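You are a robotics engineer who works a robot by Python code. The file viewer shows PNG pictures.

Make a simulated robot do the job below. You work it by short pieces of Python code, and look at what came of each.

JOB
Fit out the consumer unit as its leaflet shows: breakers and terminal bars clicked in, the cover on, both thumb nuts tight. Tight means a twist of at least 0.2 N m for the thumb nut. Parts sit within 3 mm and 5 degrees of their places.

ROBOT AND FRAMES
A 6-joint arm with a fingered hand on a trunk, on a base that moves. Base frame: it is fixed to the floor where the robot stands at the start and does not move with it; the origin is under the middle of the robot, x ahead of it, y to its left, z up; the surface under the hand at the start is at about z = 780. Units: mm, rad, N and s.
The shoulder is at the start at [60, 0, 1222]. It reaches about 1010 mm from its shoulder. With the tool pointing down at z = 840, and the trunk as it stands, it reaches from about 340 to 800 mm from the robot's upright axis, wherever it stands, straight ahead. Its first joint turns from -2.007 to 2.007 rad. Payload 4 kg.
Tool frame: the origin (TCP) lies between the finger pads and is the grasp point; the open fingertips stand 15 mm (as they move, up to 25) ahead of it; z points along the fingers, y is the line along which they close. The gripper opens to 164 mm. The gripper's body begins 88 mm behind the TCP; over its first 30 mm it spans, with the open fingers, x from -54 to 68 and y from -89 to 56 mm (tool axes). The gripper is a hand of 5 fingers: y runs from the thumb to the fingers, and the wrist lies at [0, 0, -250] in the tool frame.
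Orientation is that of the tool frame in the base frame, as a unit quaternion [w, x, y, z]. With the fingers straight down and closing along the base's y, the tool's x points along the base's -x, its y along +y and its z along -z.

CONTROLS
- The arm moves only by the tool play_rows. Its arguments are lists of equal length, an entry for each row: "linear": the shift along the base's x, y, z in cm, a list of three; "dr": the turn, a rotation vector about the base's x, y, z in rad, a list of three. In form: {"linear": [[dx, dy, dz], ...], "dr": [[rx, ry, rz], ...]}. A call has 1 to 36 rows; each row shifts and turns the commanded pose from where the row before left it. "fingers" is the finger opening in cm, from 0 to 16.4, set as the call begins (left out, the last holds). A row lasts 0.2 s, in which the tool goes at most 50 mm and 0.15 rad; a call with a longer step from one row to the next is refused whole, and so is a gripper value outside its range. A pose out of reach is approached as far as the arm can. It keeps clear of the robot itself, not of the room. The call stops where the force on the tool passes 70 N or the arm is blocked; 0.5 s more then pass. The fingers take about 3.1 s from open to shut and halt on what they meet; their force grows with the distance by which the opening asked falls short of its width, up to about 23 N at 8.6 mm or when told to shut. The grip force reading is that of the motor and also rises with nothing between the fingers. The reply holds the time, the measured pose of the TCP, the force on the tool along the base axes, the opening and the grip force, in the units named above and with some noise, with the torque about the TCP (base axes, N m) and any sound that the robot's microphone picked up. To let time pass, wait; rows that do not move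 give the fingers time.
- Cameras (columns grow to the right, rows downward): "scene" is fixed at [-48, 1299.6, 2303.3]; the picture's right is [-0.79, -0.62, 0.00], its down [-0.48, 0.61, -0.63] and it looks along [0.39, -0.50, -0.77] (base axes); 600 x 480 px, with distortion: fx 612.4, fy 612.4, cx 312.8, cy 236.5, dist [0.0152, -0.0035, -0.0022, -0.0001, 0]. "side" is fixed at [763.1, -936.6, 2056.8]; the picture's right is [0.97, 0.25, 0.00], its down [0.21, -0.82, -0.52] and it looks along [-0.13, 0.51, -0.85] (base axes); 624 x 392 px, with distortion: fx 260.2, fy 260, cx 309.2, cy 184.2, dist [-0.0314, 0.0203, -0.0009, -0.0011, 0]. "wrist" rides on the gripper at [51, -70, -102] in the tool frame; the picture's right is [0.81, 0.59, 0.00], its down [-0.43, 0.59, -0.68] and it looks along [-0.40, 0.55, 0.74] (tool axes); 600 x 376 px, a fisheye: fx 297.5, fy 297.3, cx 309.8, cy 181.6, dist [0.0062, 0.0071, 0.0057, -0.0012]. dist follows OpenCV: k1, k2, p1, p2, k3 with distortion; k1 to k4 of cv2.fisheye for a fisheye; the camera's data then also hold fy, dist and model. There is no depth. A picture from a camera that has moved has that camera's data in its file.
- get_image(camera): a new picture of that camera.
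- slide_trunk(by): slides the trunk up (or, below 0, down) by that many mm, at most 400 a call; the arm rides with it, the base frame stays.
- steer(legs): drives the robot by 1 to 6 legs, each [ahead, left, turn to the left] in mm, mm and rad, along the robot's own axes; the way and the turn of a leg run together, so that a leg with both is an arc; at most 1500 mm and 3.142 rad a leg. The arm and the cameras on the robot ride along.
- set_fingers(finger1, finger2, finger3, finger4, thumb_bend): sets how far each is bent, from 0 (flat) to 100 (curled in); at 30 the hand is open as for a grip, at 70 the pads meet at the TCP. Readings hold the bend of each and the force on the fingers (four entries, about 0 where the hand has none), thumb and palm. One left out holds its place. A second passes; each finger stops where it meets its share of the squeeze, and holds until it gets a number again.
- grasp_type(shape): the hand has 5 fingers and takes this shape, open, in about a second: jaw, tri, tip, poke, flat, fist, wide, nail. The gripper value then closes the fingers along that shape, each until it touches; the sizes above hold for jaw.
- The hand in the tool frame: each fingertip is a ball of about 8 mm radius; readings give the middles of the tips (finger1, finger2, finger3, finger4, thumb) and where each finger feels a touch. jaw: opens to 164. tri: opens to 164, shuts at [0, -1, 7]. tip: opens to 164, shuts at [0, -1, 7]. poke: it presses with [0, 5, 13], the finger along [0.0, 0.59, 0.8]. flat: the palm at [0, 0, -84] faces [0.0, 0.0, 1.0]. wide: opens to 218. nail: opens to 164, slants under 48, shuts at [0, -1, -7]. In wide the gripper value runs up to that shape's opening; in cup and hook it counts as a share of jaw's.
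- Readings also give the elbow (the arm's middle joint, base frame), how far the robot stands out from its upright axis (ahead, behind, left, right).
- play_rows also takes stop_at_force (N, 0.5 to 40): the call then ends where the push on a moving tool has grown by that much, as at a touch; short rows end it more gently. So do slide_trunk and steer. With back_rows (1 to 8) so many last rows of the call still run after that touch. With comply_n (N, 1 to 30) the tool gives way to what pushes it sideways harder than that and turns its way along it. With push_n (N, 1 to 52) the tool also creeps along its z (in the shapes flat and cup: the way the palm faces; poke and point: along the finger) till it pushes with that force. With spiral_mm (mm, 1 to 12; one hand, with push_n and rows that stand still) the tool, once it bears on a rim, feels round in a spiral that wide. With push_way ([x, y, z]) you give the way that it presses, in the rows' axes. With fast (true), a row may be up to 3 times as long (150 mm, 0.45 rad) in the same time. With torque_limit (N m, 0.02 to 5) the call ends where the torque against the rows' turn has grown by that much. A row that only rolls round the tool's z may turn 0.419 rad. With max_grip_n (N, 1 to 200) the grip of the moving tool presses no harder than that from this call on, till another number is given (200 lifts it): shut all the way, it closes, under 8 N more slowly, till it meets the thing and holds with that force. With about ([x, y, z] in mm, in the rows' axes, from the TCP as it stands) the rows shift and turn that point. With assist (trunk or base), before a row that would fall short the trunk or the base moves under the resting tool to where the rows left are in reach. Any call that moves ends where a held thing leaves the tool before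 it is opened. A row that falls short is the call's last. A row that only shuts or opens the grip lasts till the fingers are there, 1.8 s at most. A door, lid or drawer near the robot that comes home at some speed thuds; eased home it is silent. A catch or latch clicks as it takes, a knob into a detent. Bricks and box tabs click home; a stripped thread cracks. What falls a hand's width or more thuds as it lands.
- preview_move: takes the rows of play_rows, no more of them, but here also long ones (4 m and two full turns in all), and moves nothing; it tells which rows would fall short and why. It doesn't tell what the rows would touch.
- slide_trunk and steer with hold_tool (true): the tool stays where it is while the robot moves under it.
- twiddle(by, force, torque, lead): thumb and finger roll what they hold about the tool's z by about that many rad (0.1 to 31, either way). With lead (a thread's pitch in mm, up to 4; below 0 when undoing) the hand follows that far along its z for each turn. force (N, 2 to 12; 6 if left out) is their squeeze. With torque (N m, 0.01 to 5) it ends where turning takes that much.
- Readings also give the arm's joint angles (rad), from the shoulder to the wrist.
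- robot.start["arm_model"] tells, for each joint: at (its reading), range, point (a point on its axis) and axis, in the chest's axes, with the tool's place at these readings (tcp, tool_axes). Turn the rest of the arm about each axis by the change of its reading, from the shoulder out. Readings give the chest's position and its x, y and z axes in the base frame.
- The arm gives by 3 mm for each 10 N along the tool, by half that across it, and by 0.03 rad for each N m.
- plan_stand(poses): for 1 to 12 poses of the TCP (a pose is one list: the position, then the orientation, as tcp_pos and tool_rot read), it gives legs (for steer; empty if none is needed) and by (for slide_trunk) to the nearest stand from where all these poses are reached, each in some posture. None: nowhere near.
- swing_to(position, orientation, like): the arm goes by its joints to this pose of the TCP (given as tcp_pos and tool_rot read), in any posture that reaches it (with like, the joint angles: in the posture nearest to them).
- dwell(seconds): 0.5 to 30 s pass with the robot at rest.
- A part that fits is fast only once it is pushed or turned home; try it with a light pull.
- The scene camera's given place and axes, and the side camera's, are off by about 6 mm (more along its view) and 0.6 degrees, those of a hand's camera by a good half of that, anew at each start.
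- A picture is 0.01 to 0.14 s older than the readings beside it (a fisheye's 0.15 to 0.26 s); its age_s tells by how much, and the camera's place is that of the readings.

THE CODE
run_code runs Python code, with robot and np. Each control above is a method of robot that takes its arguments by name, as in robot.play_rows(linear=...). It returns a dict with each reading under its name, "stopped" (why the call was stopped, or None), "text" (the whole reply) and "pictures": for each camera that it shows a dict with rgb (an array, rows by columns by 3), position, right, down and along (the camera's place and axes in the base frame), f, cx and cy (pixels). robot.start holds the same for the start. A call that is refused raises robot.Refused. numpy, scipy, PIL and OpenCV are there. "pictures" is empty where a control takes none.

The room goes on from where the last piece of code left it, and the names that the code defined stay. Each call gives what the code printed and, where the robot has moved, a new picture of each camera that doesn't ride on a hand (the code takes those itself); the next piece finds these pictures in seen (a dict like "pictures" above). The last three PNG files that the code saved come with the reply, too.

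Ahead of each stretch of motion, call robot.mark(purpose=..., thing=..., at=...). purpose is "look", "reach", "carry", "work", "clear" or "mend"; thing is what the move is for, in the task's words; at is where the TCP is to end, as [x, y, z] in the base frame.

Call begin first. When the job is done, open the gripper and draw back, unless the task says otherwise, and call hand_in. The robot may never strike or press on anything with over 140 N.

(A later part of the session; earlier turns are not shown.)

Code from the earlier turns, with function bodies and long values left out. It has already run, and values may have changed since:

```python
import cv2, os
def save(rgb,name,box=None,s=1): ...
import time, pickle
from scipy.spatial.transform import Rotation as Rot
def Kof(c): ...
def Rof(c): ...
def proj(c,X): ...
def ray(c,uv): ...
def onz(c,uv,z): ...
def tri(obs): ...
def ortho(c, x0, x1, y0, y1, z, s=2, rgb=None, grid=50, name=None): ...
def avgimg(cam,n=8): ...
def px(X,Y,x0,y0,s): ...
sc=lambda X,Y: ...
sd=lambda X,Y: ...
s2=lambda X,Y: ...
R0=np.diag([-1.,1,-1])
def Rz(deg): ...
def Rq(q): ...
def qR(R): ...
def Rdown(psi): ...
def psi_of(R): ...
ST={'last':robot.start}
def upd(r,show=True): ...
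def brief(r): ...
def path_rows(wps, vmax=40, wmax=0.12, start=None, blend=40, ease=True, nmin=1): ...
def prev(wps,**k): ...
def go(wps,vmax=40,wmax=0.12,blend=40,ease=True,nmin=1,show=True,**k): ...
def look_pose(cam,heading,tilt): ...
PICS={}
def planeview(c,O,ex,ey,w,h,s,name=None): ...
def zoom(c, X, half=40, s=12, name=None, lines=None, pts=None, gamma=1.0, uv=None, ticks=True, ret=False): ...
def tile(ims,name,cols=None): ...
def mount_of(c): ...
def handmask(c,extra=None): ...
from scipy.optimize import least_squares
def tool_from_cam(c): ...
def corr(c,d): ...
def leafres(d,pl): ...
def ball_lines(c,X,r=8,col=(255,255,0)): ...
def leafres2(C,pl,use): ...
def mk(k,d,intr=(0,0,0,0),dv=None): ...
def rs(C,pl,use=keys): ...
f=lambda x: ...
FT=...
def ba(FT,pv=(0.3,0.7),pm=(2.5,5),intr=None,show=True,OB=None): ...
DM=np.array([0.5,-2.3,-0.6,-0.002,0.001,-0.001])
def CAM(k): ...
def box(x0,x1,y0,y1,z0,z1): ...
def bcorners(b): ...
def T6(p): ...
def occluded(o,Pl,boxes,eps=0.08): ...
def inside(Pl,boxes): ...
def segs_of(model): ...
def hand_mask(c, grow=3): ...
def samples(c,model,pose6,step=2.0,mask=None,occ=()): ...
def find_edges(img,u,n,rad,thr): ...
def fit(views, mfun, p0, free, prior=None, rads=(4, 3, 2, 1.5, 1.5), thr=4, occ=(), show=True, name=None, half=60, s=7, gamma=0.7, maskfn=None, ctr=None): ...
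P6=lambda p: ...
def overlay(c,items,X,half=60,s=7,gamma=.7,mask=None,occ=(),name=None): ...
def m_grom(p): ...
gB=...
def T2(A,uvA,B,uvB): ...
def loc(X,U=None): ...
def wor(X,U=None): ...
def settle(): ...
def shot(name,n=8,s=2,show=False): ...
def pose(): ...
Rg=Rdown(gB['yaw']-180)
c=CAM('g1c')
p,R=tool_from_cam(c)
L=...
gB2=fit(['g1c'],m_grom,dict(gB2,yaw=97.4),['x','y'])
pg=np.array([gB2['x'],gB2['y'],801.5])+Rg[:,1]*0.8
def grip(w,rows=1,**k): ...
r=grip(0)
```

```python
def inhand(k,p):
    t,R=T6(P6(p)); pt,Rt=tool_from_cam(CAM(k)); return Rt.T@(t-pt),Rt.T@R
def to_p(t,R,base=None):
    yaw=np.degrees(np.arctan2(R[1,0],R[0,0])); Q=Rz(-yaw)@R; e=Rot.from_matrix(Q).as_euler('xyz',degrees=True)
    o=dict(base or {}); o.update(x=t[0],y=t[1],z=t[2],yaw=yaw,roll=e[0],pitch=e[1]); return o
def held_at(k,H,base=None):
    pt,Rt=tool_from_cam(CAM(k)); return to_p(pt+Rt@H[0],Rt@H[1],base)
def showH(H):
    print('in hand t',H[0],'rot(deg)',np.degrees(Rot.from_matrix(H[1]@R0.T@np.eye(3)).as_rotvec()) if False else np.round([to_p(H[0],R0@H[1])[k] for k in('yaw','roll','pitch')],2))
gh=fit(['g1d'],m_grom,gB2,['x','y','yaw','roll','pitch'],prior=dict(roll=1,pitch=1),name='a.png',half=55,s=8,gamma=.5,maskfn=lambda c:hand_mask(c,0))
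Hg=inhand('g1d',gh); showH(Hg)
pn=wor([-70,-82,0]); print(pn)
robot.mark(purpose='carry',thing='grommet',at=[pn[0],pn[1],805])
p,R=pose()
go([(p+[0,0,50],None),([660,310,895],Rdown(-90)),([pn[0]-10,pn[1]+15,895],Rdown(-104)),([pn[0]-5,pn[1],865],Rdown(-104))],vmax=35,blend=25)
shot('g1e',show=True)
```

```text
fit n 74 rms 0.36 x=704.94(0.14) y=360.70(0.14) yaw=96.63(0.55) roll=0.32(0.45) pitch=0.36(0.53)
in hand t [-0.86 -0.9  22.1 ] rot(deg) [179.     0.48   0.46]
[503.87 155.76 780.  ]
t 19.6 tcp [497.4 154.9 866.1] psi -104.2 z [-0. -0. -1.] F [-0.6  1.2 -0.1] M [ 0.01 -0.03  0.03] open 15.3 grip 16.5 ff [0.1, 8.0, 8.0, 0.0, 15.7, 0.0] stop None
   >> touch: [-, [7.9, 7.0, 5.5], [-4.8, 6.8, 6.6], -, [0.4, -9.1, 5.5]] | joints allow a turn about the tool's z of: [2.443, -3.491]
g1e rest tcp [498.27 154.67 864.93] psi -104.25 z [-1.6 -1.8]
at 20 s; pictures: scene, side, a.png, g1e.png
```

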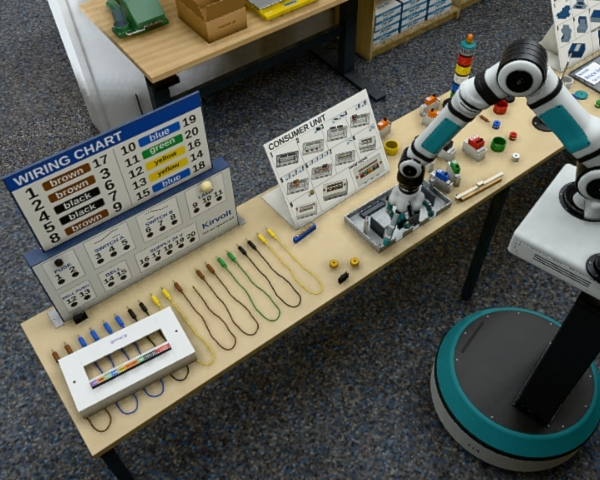

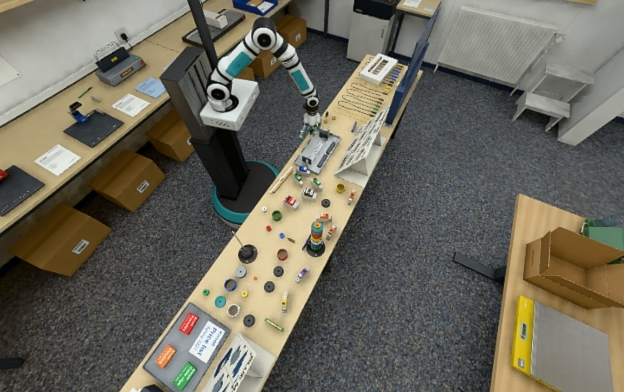

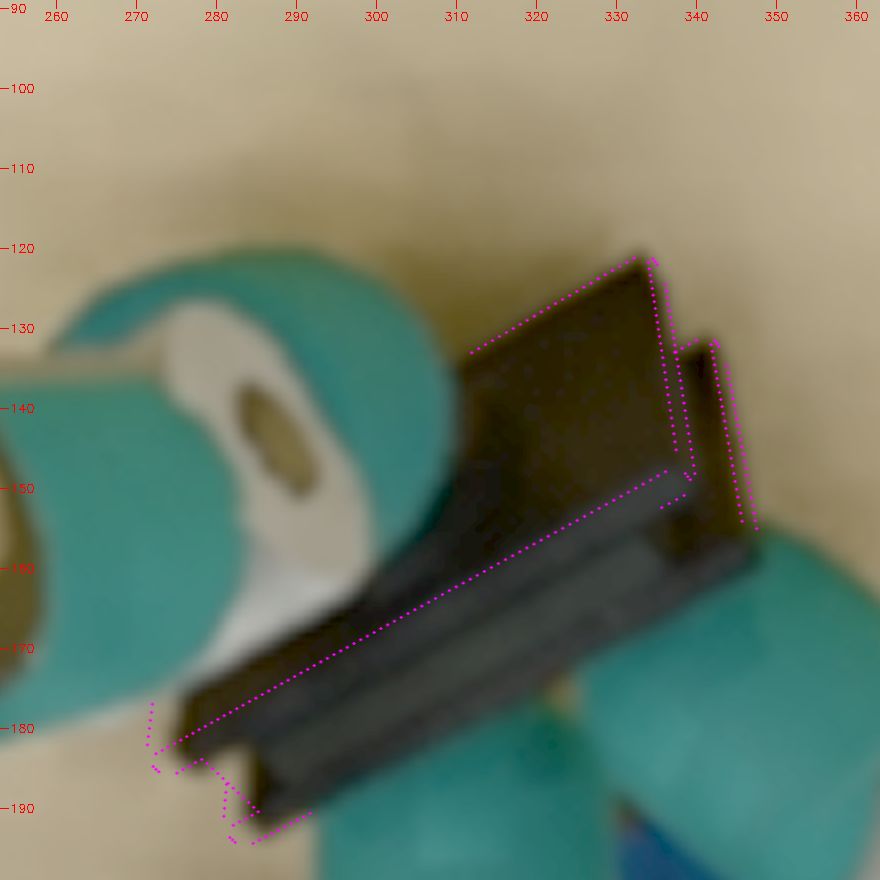

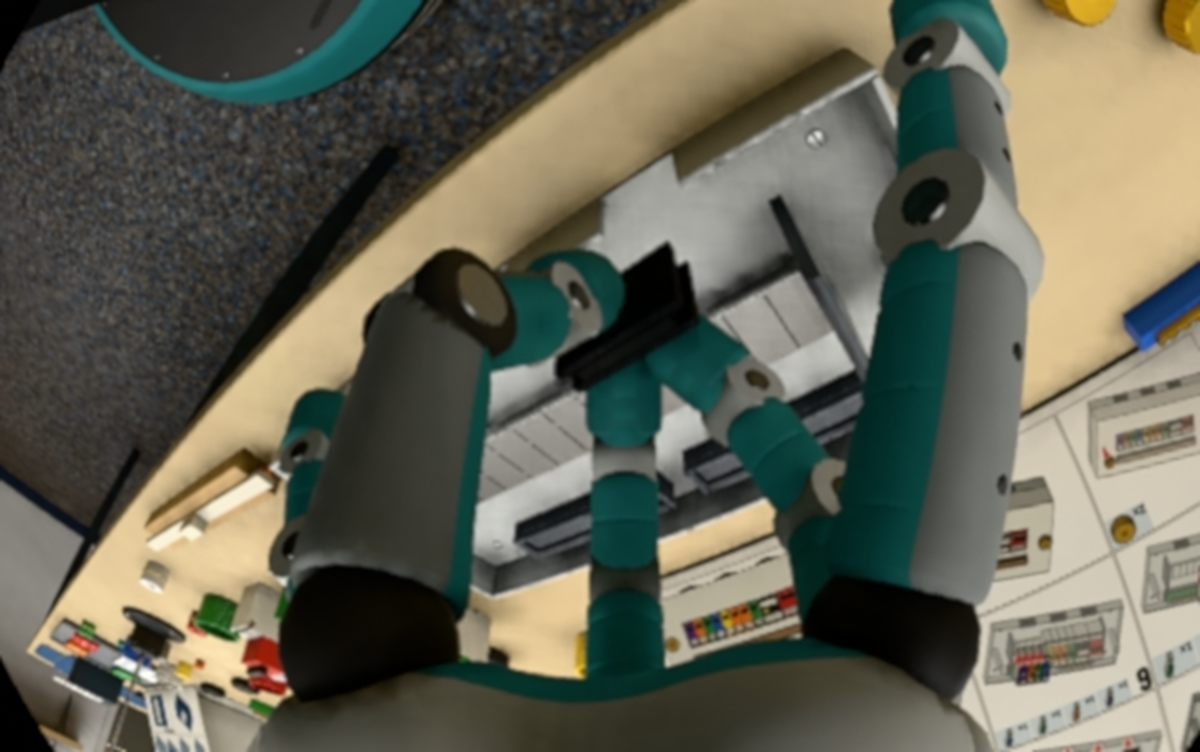

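```python
def m_unit(p,parts='wsrh'):
    L,W,H,t,fl=p['L']/2,p['W']/2,p['H'],p['t'],p['fl']; n=p['nw']/2; q=p['np']; B=[box(-L,L,-W,W,0,fl)]; E=[]
    if 'w' in parts:
        B+=[box(-L,-L+t,-W,W,0,H),box(L-t,L,-W,W,0,H),box(-L,L,W-t,W,0,H)]
        for a,b in((-L,-q-n),(-q+n,-n),(n,q-n),(q+n,L)): B.append(box(a,b,-W,-W+t,0,H))
    ry=p['ry']
    if 's' in parts:
        for s_ in(-1,1):
            a,b=sorted([s_*p['si'],s_*(p['si']+p['st'])]); B.append(box(a,b,ry-p['sw']/2,ry+p['sw']/2,0,p['sh']))
    if 'r' in parts:
        B.append(box(-p['si'],p['si'],ry-p['rw']/2,ry+p['rw']/2,p['rz']-p['rt'],p['rz']))
    if 'h' in parts:
        for s_ in(-1,1):
            cx,hl,hw,ht,hh,hy=s_*p['hx'],p['hl']/2,p['hw']/2,p['ht'],p['hh'],p['hy']
            B+=[box(cx-hl,cx+hl,hy-hw,hy+hw,0,p['hf']),box(cx-hl,cx+hl,hy-hw,hy-hw+ht,0,hh),box(cx-hl,cx+hl,hy+hw-ht,hy+hw,0,hh),box(cx-hl,cx-hl+ht,hy-hw,hy+hw,0,hh),box(cx+hl-ht,cx+hl,hy-hw,hy+hw,0,hh)]
    return B,E
UP=dict(x=566.5,y=68,z=780,yaw=-104,L=316,W=166,H=26,t=2.5,fl=3,nw=31,np=70,ry=-22,si=110,st=3,sw=56,sh=53,rw=35,rz=25,rt=2,hx=58,hl=98,hw=20,ht=2.5,hh=16,hy=56,hf=8)
overlay('g1e',[(m_unit(UP),P6(UP))],wor([-50,-30,20]),(140,135),5,name='a.png');
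zoom(CAM('g1e'),None,(100,70),7,'b.png',uv=(350,90));
zoom(CAM('g1e'),None,(110,95),6,'c.png',uv=(340,220));
```

```text
b.png origin (250, 20) scale 7
c.png origin (230, 125) scale 6
at 20 s; pictures: a.png, b.png, c.png
```

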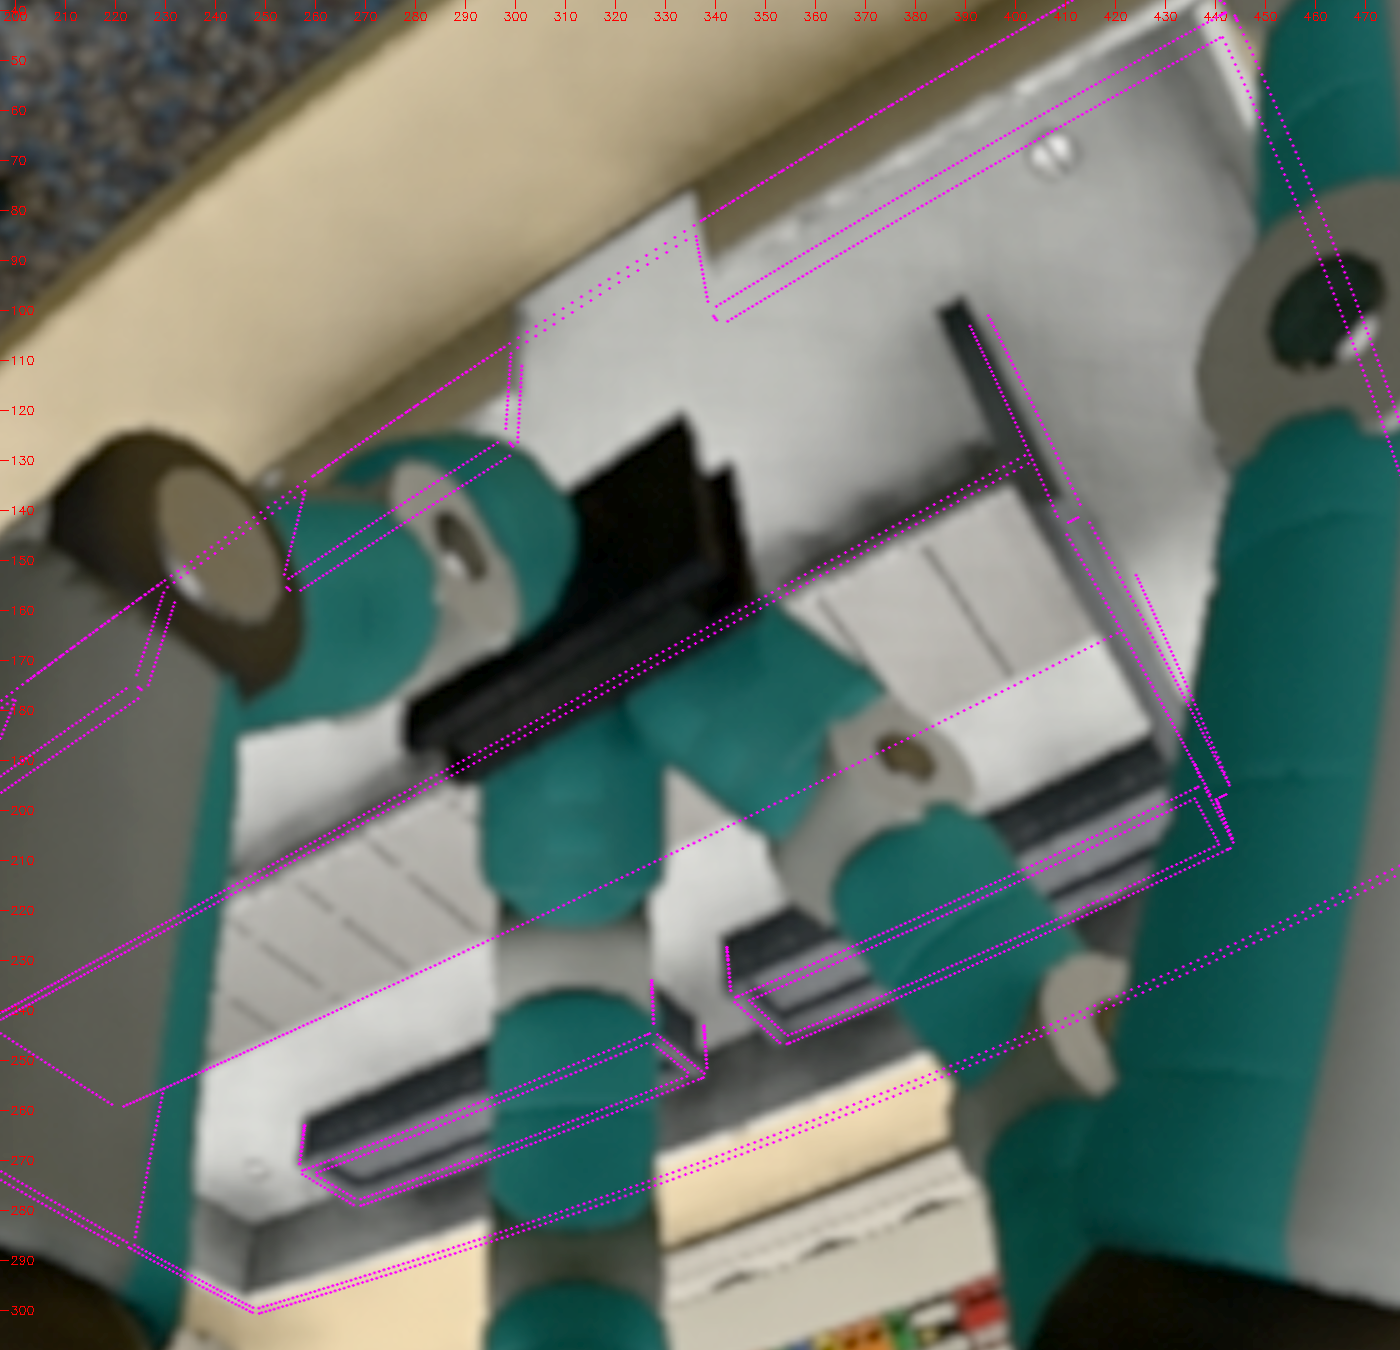

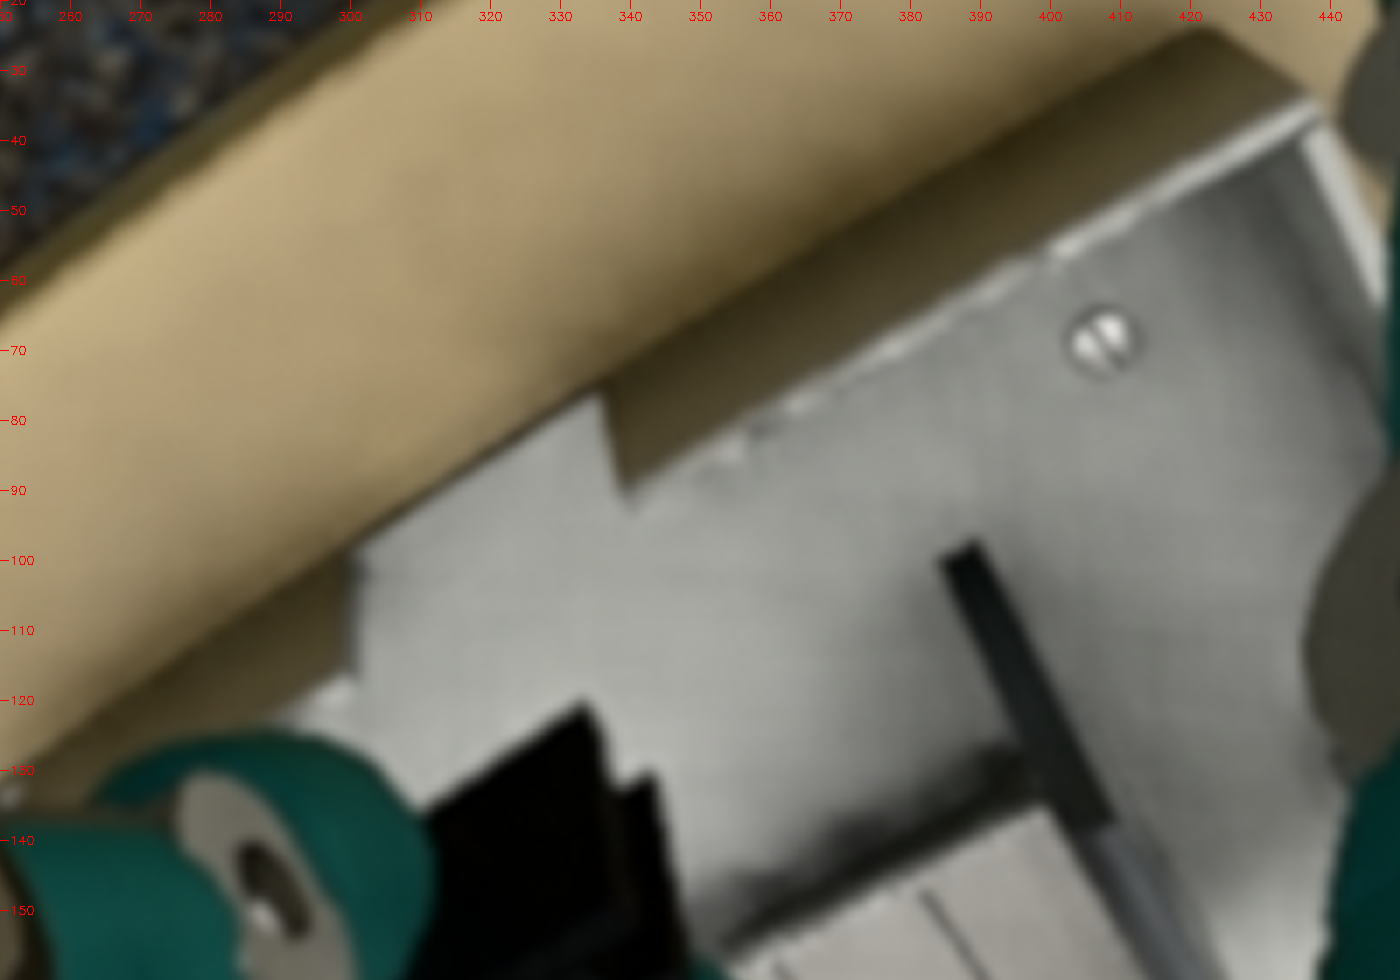

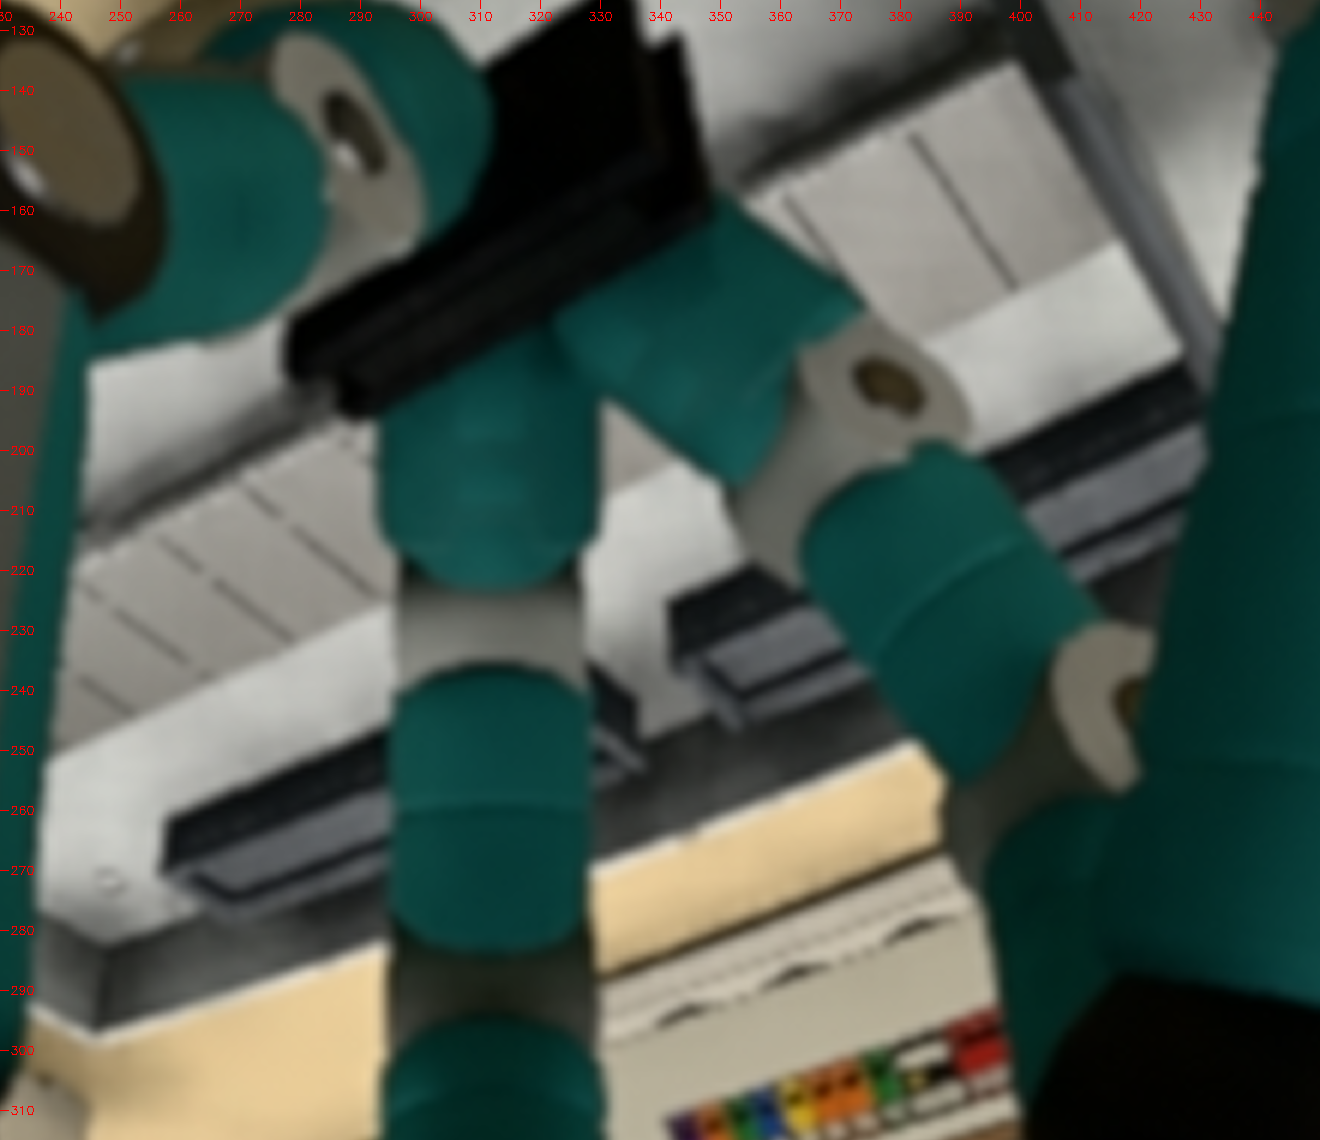

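```python
def pert(c,dv):
    c=dict(c); c['position']=c['position']+dv[:3]; c['right'],c['down'],c['along']=Rot.from_rotvec(dv[3:]/1000).as_matrix()@Rof(c); return c
def fitm(views,mfun,p0,free,prior=None,pv=(0.6,3),rads=(4,3,2,1.5,1.5),thr=5,occ=None,ptsfn=None,dv0=None,step=2.5,maskx=None):
    p=dict(roll=0,pitch=0); p.update(p0); pi=dict(p); cs=[CAM(v) for v in views]; nv=len(cs)
    ms=[hand_mask(c,2) if c['model']=='fisheye' else None for c in cs]
    for i,v in enumerate(views):
        if maskx and isinstance(v,str) and v in maskx:
            mm=ms[i].astype(np.uint8); [cv2.fillPoly(mm,[np.array(q,np.int32)],1) for q in maskx[v]]; ms[i]=mm>0
    imgs=[c['rgb'].astype(np.float32) for c in cs]; dv=np.zeros((nv,6)) if dv0 is None else dv0.copy(); nf=len(free)
    sig=np.array([[pv[0]]*3+[pv[1]]*3]*nv,float) if np.ndim(pv)==1 else np.array([[a]*3+[b]*3 for a,b in pv],float)
    for rad in rads:
        data=[]
        if rad>0:
          for i,(c,m,im) in enumerate(zip(cs,ms,imgs)):
            idx,fr,u,n=samples(pert(c,dv[i]),mfun(p),P6(p),mask=m,occ=(occ or {}).get(views[i],()) if isinstance(views[i],str) else (),step=step)
            if len(u)==0: continue
            ok,off,g=find_edges(im,u,n,rad,thr); data.append((i,idx[ok],fr[ok],(u+off[:,None]*n)[ok],n[ok],np.clip(g[ok]/20,.25,1)**.5))
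        def f(x):
            q=dict(p); q.update(zip(free,x[:nf])); d=x[nf:].reshape(nv,6); t,R=T6(P6(q)); r=[np.zeros(0)]; C=[pert(cs[i],d[i]) for i in range(nv)]
            if data: S=segs_of(mfun(q))[0]
            for i,idx,fr,u,n,w in data:
                X=(S[idx,0]+fr[:,None]*(S[idx,1]-S[idx,0]))@R.T+t; r.append(((proj(C[i],X)-u)*n).sum(1)*w)
            r=np.concatenate(r); cs_=max(0.35,rad*.25); r=np.sign(r)*cs_*np.sqrt(np.log1p((r/cs_)**2))*0.7
            rp=[(proj(C[views.index(k)],R@np.array(X,float)+t)-uv) for k,X,uv in (ptsfn(q) if ptsfn else []) if k in views]
            return np.r_[r,np.ravel(rp)*(1 if rad==0 else .5),[(q[k]-pi[k])/(prior or {}).get(k,10) for k in free],(d/sig).ravel()]
        sol=least_squares(f,np.r_[[p[k] for k in free],dv.ravel()],max_nfev=15); p.update(zip(free,sol.x[:nf])); dv=sol.x[nf:].reshape(nv,6)
    sd=np.sqrt(np.diag(np.linalg.pinv(sol.jac.T@sol.jac)))
    print('n',[len(d[1]) for d in data],'cost %.1f'%(2*sol.cost),' '.join('%s=%.2f(%.2f)'%(k,p[k],sd[i]) for i,k in enumerate(free)))
    for v,d in zip(views,dv): print('   ',v if isinstance(v,str) else '-',d)
    return {k:float(v) for k,v in p.items()},dv,[pert(cs[i],dv[i]) for i in range(nv)]
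def upts(p):
    L,W,H,t,fl=p['L']/2,p['W']/2,p['H'],p['t'],p['fl']; n=p['nw']/2; q=p['np']; si,so=p['si'],p['si']+p['st']; sf=p['ry']-p['sw']/2; sb=p['ry']+p['sw']/2
    hx,hl,hw,hh,hy=p['hx'],p['hl']/2,p['hw']/2,p['hh'],p['hy']
    return [('g1e',(-L,-W,H),(438.7,34)),('g1e',(-L,-W,0),(422,23.3)),('g1e',(-q-n,-W,H),(339,90)),('g1e',(-q-n,-W,fl),(335.5,76)),('g1e',(-q+n,-W,H),(299,116.5)),('g1e',(-q+n,-W,fl),(300.5,99)),
    ('g1e',(L,W,H),(246,299)),('g1e',(-si,sf,fl),(384,100)),('g1e',(-so,sf,fl),(389.5,97)),('g1e',(-so,sf,p['sh']),(409.5,138)),('g1e',(-si,sf,p['sh']),(404.5,140)),
    ('g1e',(hx+hl,hy-hw,fl),(258,261)),('g1e',(hx+hl,hy-hw,hh),(257.5,270)),('g1e',(-hx+hl,hy-hw,fl),(341.5,225.5)),('g1e',(-hx+hl,hy-hw,hh),(342,235)),('g1e',(-hx+hl,hy+hw,hh),(353,246.5)),
    ('g1a',(-L,-W,H),(43.5,3.5)),('g1a',(L,W,H),(4.8,221.5)),('g1a',(-so,sf,fl),(49.5,57.5)),('g1a',(-so,sb,fl),(75,102)),('g1a',(-si,sf,p['sh']),(5.5,87)),
    ('g1a',(-hx-hl,hy-hw,fl),(100,149)),('g1a',(-hx-hl,hy+hw,fl),(111.5,165)),('g1a',(-hx-hl,hy+hw,hh),(104,175.5)),
    ('w1',(L,W,H),(331,96)),('w1',(so,sf,fl),(420.5,32.5)),('w1',(si,sf,p['sh']),(434.5,50.5)),('w1',(si,sb,p['sh']),(399,86.5)),('w1',(hx+hl,hy-hw,fl),(376.5,88)),
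    ('w0',(L,W,H),(286,228.4)),('w0',(-L,-W,H),(388,277.8)),('w0',(L,-W,H),(362,207)),('w0',(-L,W,H),(334,289)),('w2',(-L,W,H),(469.5,17.5)),('w3',(L,W,H),(39.4,41.8)),
    ('g1d',(-L,W,H),(101.5,238)),('g1d',(-L,W,0),(115.5,211))]
VU=['g1e','g1a','g1d','w1','w0','w2','w3']
FR=['x','y','z','yaw','L','W','H','nw','np','ry','si','st','sw','sh','hx','hl','hw','hh','hy']
UP1,dv,CU=fitm(VU,m_unit,UP,FR,ptsfn=upts,rads=(0,),prior=dict(z=2))
tile([overlay(CU[0],[(m_unit(UP1),P6(UP1))],wor([-50,-30,20]),(130,135),4),overlay(CU[1],[(m_unit(UP1),P6(UP1))],wor([-110,-5,20]),(70,135),4)],'a.png')
```

```text
n [] cost 106.3 x=565.78(0.54) y=67.87(0.68) z=776.77(0.75) yaw=-104.03(0.16) L=317.56(1.19) W=168.97(0.81) H=26.76(0.61) nw=30.18(0.68) np=74.77(0.65) ry=-24.12(0.59) si=109.49(0.64) st=3.21(0.58) sw=51.82(0.86) sh=55.06(0.73) hx=57.11(0.54) hl=95.21(1.22) hw=21.97(0.95) hh=16.92(0.82) hy=60.22(0.69)
    g1e [ 0.87  0.24  0.25  1.43 -5.42 -1.17]
    g1a [-0.1  -0.02  0.17 -2.07 -1.1  -0.98]
    g1d [-0.23 -0.22  0.29  0.75  2.45  0.21]
    w1 [-0.24 -0.15 -0.14 -2.09  1.02  1.9 ]
    w0 [ 0.03 -0.17 -0.06 -1.49  1.74 -0.39]
    w2 [-0.17  0.16 -0.01 -1.43 -1.37  0.01]
    w3 [-0.14  0.15 -0.2  -1.68 -0.43 -2.67]
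at 20 s; pictures: none, as the robot has not moved
```

```python
occU={'g1e':[(m_grom(gh),P6(held_at('g1e',Hg)))]}
mx={'w0':[[(290,195),(340,195),(340,232),(290,232)]],'w1':[[(320,0),(372,0),(365,45),(345,75),(320,75)]]}
UP2,dv,CU=fitm(VU,m_unit,UP1,FR+['t','rz','rw','ht','hf','fl'],rads=(3,2,1.5),prior=dict(z=2,t=.4,rw=1,ht=.5,fl=.5,hf=3),occ=occU,dv0=dv,maskx=mx,ptsfn=upts)
tile([overlay(CU[0],[(m_unit(UP2),P6(UP2))],wor([-50,-30,20]),(130,135),4),overlay(CU[1],[(m_unit(UP2),P6(UP2))],wor([-110,-5,20]),(70,135),4)],'u1.png')
print(os.getcwd(),os.listdir('.'))
```

```text
n [595, 606, 449, 504, 378, 86, 180] cost 233.9 x=564.73(0.43) y=68.02(0.48) z=776.55(0.58) yaw=-104.06(0.08) L=315.66(0.65) W=166.60(0.37) H=27.05(0.19) nw=28.92(0.66) np=74.57(0.47) ry=-22.72(0.48) si=107.84(0.38) st=4.58(0.30) sw=51.37(0.91) sh=54.18(0.54) hx=57.93(0.30) hl=95.48(0.60) hw=20.79(0.32) hh=16.98(0.34) hy=60.51(0.25) t=0.63(0.15) rz=25.35(1.01) rw=35.04(0.85) ht=0.80(0.21) hf=8.00(3.00) fl=3.30(0.40)
    g1e [ 1.03 -0.14  0.1   4.22 -4.41 -2.71]
    g1a [ 0.    0.23  0.03 -1.26  0.03 -2.05]
    g1d [-0.25  0.    0.16  2.    2.69 -0.02]
    w1 [ 0.01 -0.34  0.25  1.78  3.21  0.42]
    w0 [ 0.12 -0.07 -0.07 -0.45  1.99 -0.66]
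    w2 [-0.62  0.17 -0.24 -4.93 -2.79  3.56]
    w3 [-0.29  0.14 -0.22 -2.65  0.13 -2.6 ]
/workdir/runs/start0 ['g1a.png', 'now.json', '.link', 'w2.png', '.new', 'g1e.png', 'a.png', '.mark', 'g1d.png', 'c.png', '.shown', 'pics.pkl', 'printed.txt', 'pics', 'u1.png', 'w1.png', 'b.png']
at 20 s; pictures: none, as the robot has not moved
```

```python
overlay(CU[0],[(m_unit(UP2),P6(UP2))],wor([-50,-30,20]),(125,140),5,name='a.png');
overlay(CU[1],[(m_unit(UP2),P6(UP2))],wor([-110,-5,20]),(70,125),5,name='b.png');
```

```text
at 20 s; pictures: a.png, b.png
```

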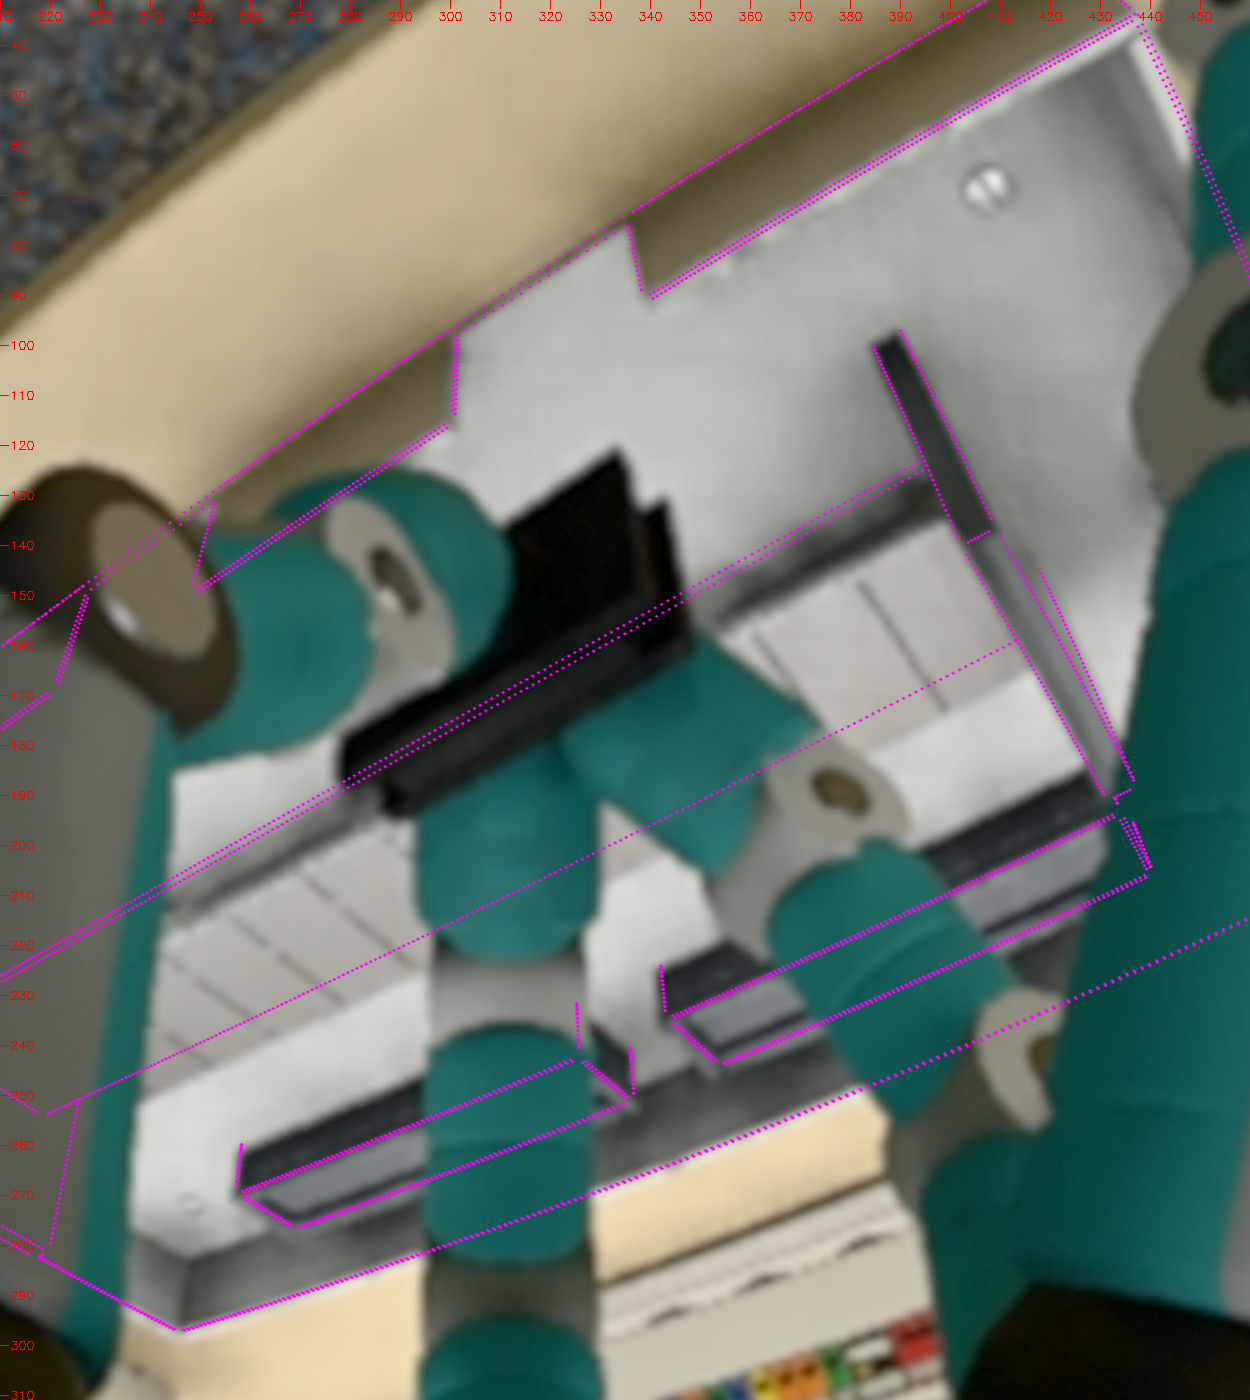

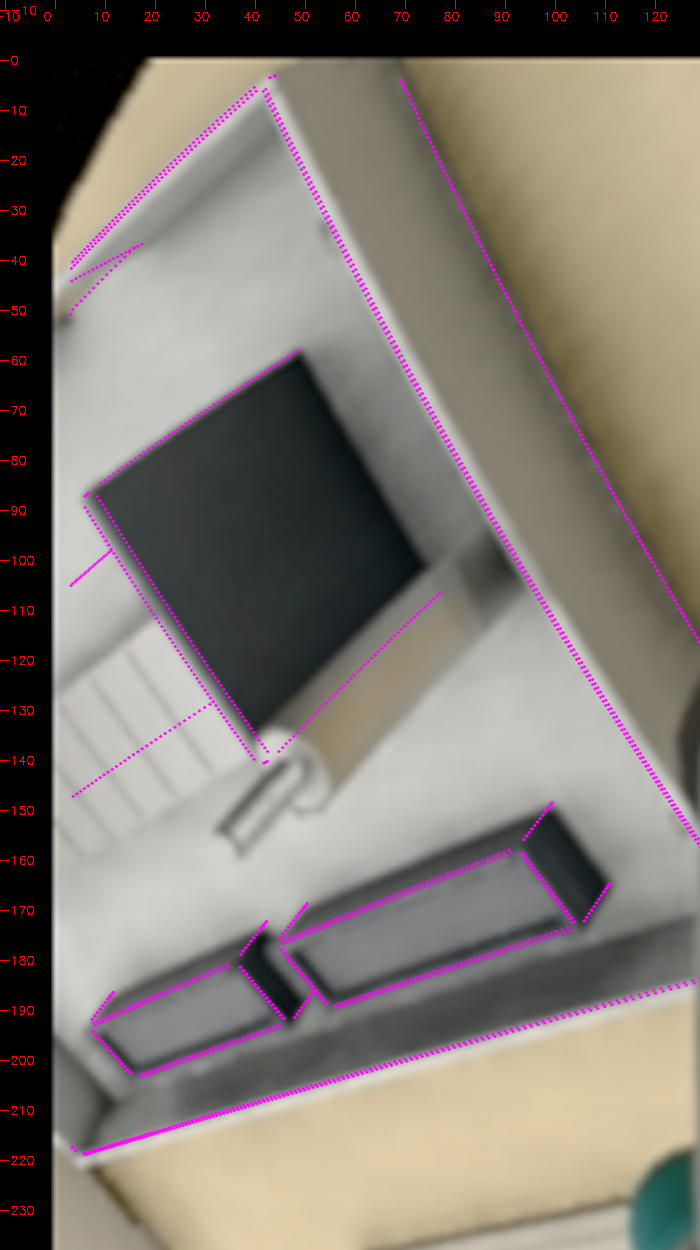

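```python
DM_old=DM.copy()
def joint(FT,ptsfns,p0,free,prior,views,pv=(0.5,2.5),tipc=True):
    names=list(FT); X0=np.array([tri([(CAM(k),np.array(v)) for k,v in FT[n].items()])[0] for n in names]); nf=len(free); nv=len(views)
    tips=np.array([[11,15,6.5],[-11,15,6.5],[0,-19,6.5]]); c0=corr(PICS['g1c'],DM_old); pt,Rt=tool_from_cam(c0); tipW=pt+tips@Rt.T; tipuv=proj(c0,tipW)
    def f(x):
        d=np.r_[x[:3],x[3:6]/1000]; q=dict(p0); q.update(zip(free,x[6:6+nf])); dv=x[6+nf:6+nf+6*nv].reshape(nv,6); X=x[6+nf+6*nv:].reshape(-1,3)
        C={k:pert(corr(PICS[k],d),dv[i]) for i,k in enumerate(views)}; r=[]
        for j,n in enumerate(names):
            for k,v in FT[n].items(): r+=list((proj(C[k],X[j])-v)/0.35)
        for fn in ptsfns:
            for k,Xw,uv in fn(q): r+=list((proj(C[k],Xw)-uv)/0.6)
        r=np.array(r); r=np.sign(r)*2*np.sqrt(np.log1p((r/2)**2))
        return np.r_[r,(proj(corr(PICS['g1c'],d),tipW)-tipuv).mean(0)/1.0,x[:3]/3,x[3:6]/6,[(q[k]-p0[k])/prior.get(k,10) for k in free],(dv/([pv[0]]*3+[pv[1]]*3)).ravel()]
    s=least_squares(f,np.r_[DM[:3],DM[3:]*1000,[p0[k] for k in free],np.zeros(6*nv),X0.ravel()],max_nfev=25)
    sd=np.sqrt(np.diag(np.linalg.pinv(s.jac.T@s.jac))); q=dict(p0); q.update(zip(free,s.x[6:6+nf]))
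    print('cost',2*s.cost,'mount',s.x[:6],sd[:6]); print(' '.join('%s=%.2f(%.2f)'%(k,q[k],sd[6+i]) for i,k in enumerate(free)))
    dv=s.x[6+nf:6+nf+6*nv].reshape(nv,6)
    for v,d in zip(views,dv): print('   ',v,d)
    return np.r_[s.x[:3],s.x[3:6]/1000],q,dict(zip(views,dv))
def uW(q):
    t,R=T6(P6(q)); return [(k,R@np.array(X,float)+t,uv) for k,X,uv in upts(q)]
def gW(q):
    t=np.array([q['gx'],q['gy'],q['z']]); R=Rz(q['gyaw']); L,T,H=q['gL']/2,q['gT']/2,q['gH']
    O_=[('g1a',(L,T,0),(338.5,84.3)),('g1a',(-L,T,0),(297.3,109.5)),('g1a',(-L,T,H),(296.6,126)),('g1a',(L,-T,H),(348.6,107.6)),('g1a',(-L,-T,H),(303.6,134)),
        ('g1c',(L,T,0),(332.5,96)),('g1c',(L,-T,H),(345.3,128.3)),('g1c',(-L,-T,H),(288,162.3))]
    return [(k,R@np.array(X,float)+t,uv) for k,X,uv in O_]
p0=dict(UP1,z=780,gx=705,gy=359,gyaw=97.4,gL=36,gT=9,gH=22)
VJ=VU+['g1c']
DMn,UJ,DV=joint(FT,[uW,gW],p0,FR+['gx','gy','gyaw','gL','gT','gH'],dict(z=1.5),VJ)
```

```text
cost 111.79889214243902 mount [ 2.18 -5.37 -5.14 -4.15 -2.2  -5.5 ] [0.65 0.84 0.98 2.03 1.86 1.88]
x=561.98(0.81) y=69.78(0.68) z=780.07(0.95) yaw=-104.21(0.11) L=318.33(0.81) W=168.70(0.58) H=26.74(0.40) nw=30.24(0.45) np=74.86(0.47) ry=-26.06(0.41) si=109.72(0.50) st=3.24(0.40) sw=47.11(0.64) sh=54.99(0.50) hx=57.25(0.36) hl=95.34(0.80) hw=21.31(0.64) hh=17.08(0.63) hy=60.32(0.44) gx=703.91(0.90) gy=360.70(0.66) gyaw=97.31(0.50) gL=37.17(0.38) gT=8.33(0.46) gH=23.93(0.79)
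    g1e [ 0.16 -0.05 -0.07  1.04 -1.2   0.27]
    g1a [-0.12 -0.18  0.18 -0.5   0.93 -2.88]
    g1d [-0.26 -0.22  0.29  0.65  2.57  0.15]
    w1 [ 0.31 -0.22 -0.05  1.02  2.54 -0.27]
    w0 [-0.13 -0.   -0.02 -0.18 -1.11 -1.46]
    w2 [-0.28  0.09 -0.1  -2.34 -2.82  4.47]
    w3 [-0.15  0.03 -0.34 -1.47  1.12 -0.47]
    g1c [ 0.48  0.54  0.11  0.66 -2.88 -0.77]
at 20 s; pictures: none, as the robot has not moved
```

```python
DM=DMn.copy()
from scipy.spatial import cKDTree
_samples=samples
def samples(c,model,pose6,step=2.0,mask=None,occ=(),amb=2.6):
    idx,fr,u,n=_samples(c,model,pose6,step,mask,occ)
    if amb and len(u)>1 and step>1.0:
        i2,f2,u2,n2=_samples(c,model,pose6,0.7,None,()); tr=cKDTree(u2); keep=np.ones(len(u),bool)
        for i,l in enumerate(tr.query_ball_point(u,amb)):
            l=np.array(l,int)
            if len(l): keep[i]=not ((np.abs((u2[l]-u[i])@n[i])>0.7)&(np.abs(n2[l]@n[i])>0.9)).any()
        idx,fr,u,n=idx[keep],fr[keep],u[keep],n[keep]
    return idx,fr,u,n
GP=dict(L=37,T=8.6,H=23.8,f=2,g=3.5)
gh=fit(['g1d'],m_grom,dict(GP,x=704,y=361,z=780,yaw=97),['x','y','yaw','roll','pitch','H','L','T'],prior=dict(roll=.5,pitch=.5,H=.5,L=.5,T=.3),maskfn=lambda c:hand_mask(c,0))
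Hg=inhand('g1d',gh); showH(Hg)
g0=held_at('g1e',Hg,gh)
def mask_g(c):
    m=np.ones((376,600),np.uint8)
    cv2.fillPoly(m,[np.array([(314,112),(352,112),(355,165),(330,180),(290,202),(270,196),(272,181),(300,172),(315,155)],np.int32)],0); return m>0
g1=fit(['g1e'],m_grom,g0,['x','y','z','yaw','roll','pitch'],prior=dict(z=.3,roll=1,pitch=1),maskfn=mask_g,name='a.png',half=55,s=8,gamma=.55,rads=(3,2,1.5))
showH(inhand('g1e',g1))
UN={k:v for k,v in UJ.items() if not k.startswith('g')}; UN.update(z=780,t=2.5,fl=3)
ue,_,_=fitm(['g1e'],m_unit,UN,['x','y','yaw'],pv=(.01,.01),rads=(0,),ptsfn=lambda p:upts(p)[:6])
print('notch',wor([-UN['np'],-UN['W']/2+1.25,3],ue),'global',wor([-UN['np'],-UN['W']/2+1.25,3],UN))
overlay('g1e',[(m_unit(ue,'w'),P6(ue))],wor([-100,-80,20],ue),(100,70),7,name='b.png');
```

```text
fit n 48 rms 0.28 x=704.03(0.15) y=362.18(0.20) yaw=97.82(0.48) roll=-0.10(0.28) pitch=0.01(0.30) H=23.62(0.24) L=36.92(0.25) T=8.66(0.14)
in hand t [ 0.73 -1.61 22.1 ] rot(deg) [-179.81    0.06    0.12]
fit n 52 rms 0.43 x=497.31(0.23) y=154.75(0.30) z=842.88(0.18) yaw=74.23(0.75) roll=0.64(0.48) pitch=0.18(0.59)
in hand t [-0.11 -0.92 22.05] rot(deg) [178.48   0.58   0.06]
n [] cost 3.0 x=561.09(0.87) y=69.70(0.45) yaw=-104.40(0.38)
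    g1e [ 0.  0. -0. -0. -0. -0.]
notch [499.22 162.88 783.  ] global [499.81 162.75 783.  ]
at 20 s; pictures: a.png, b.png
```

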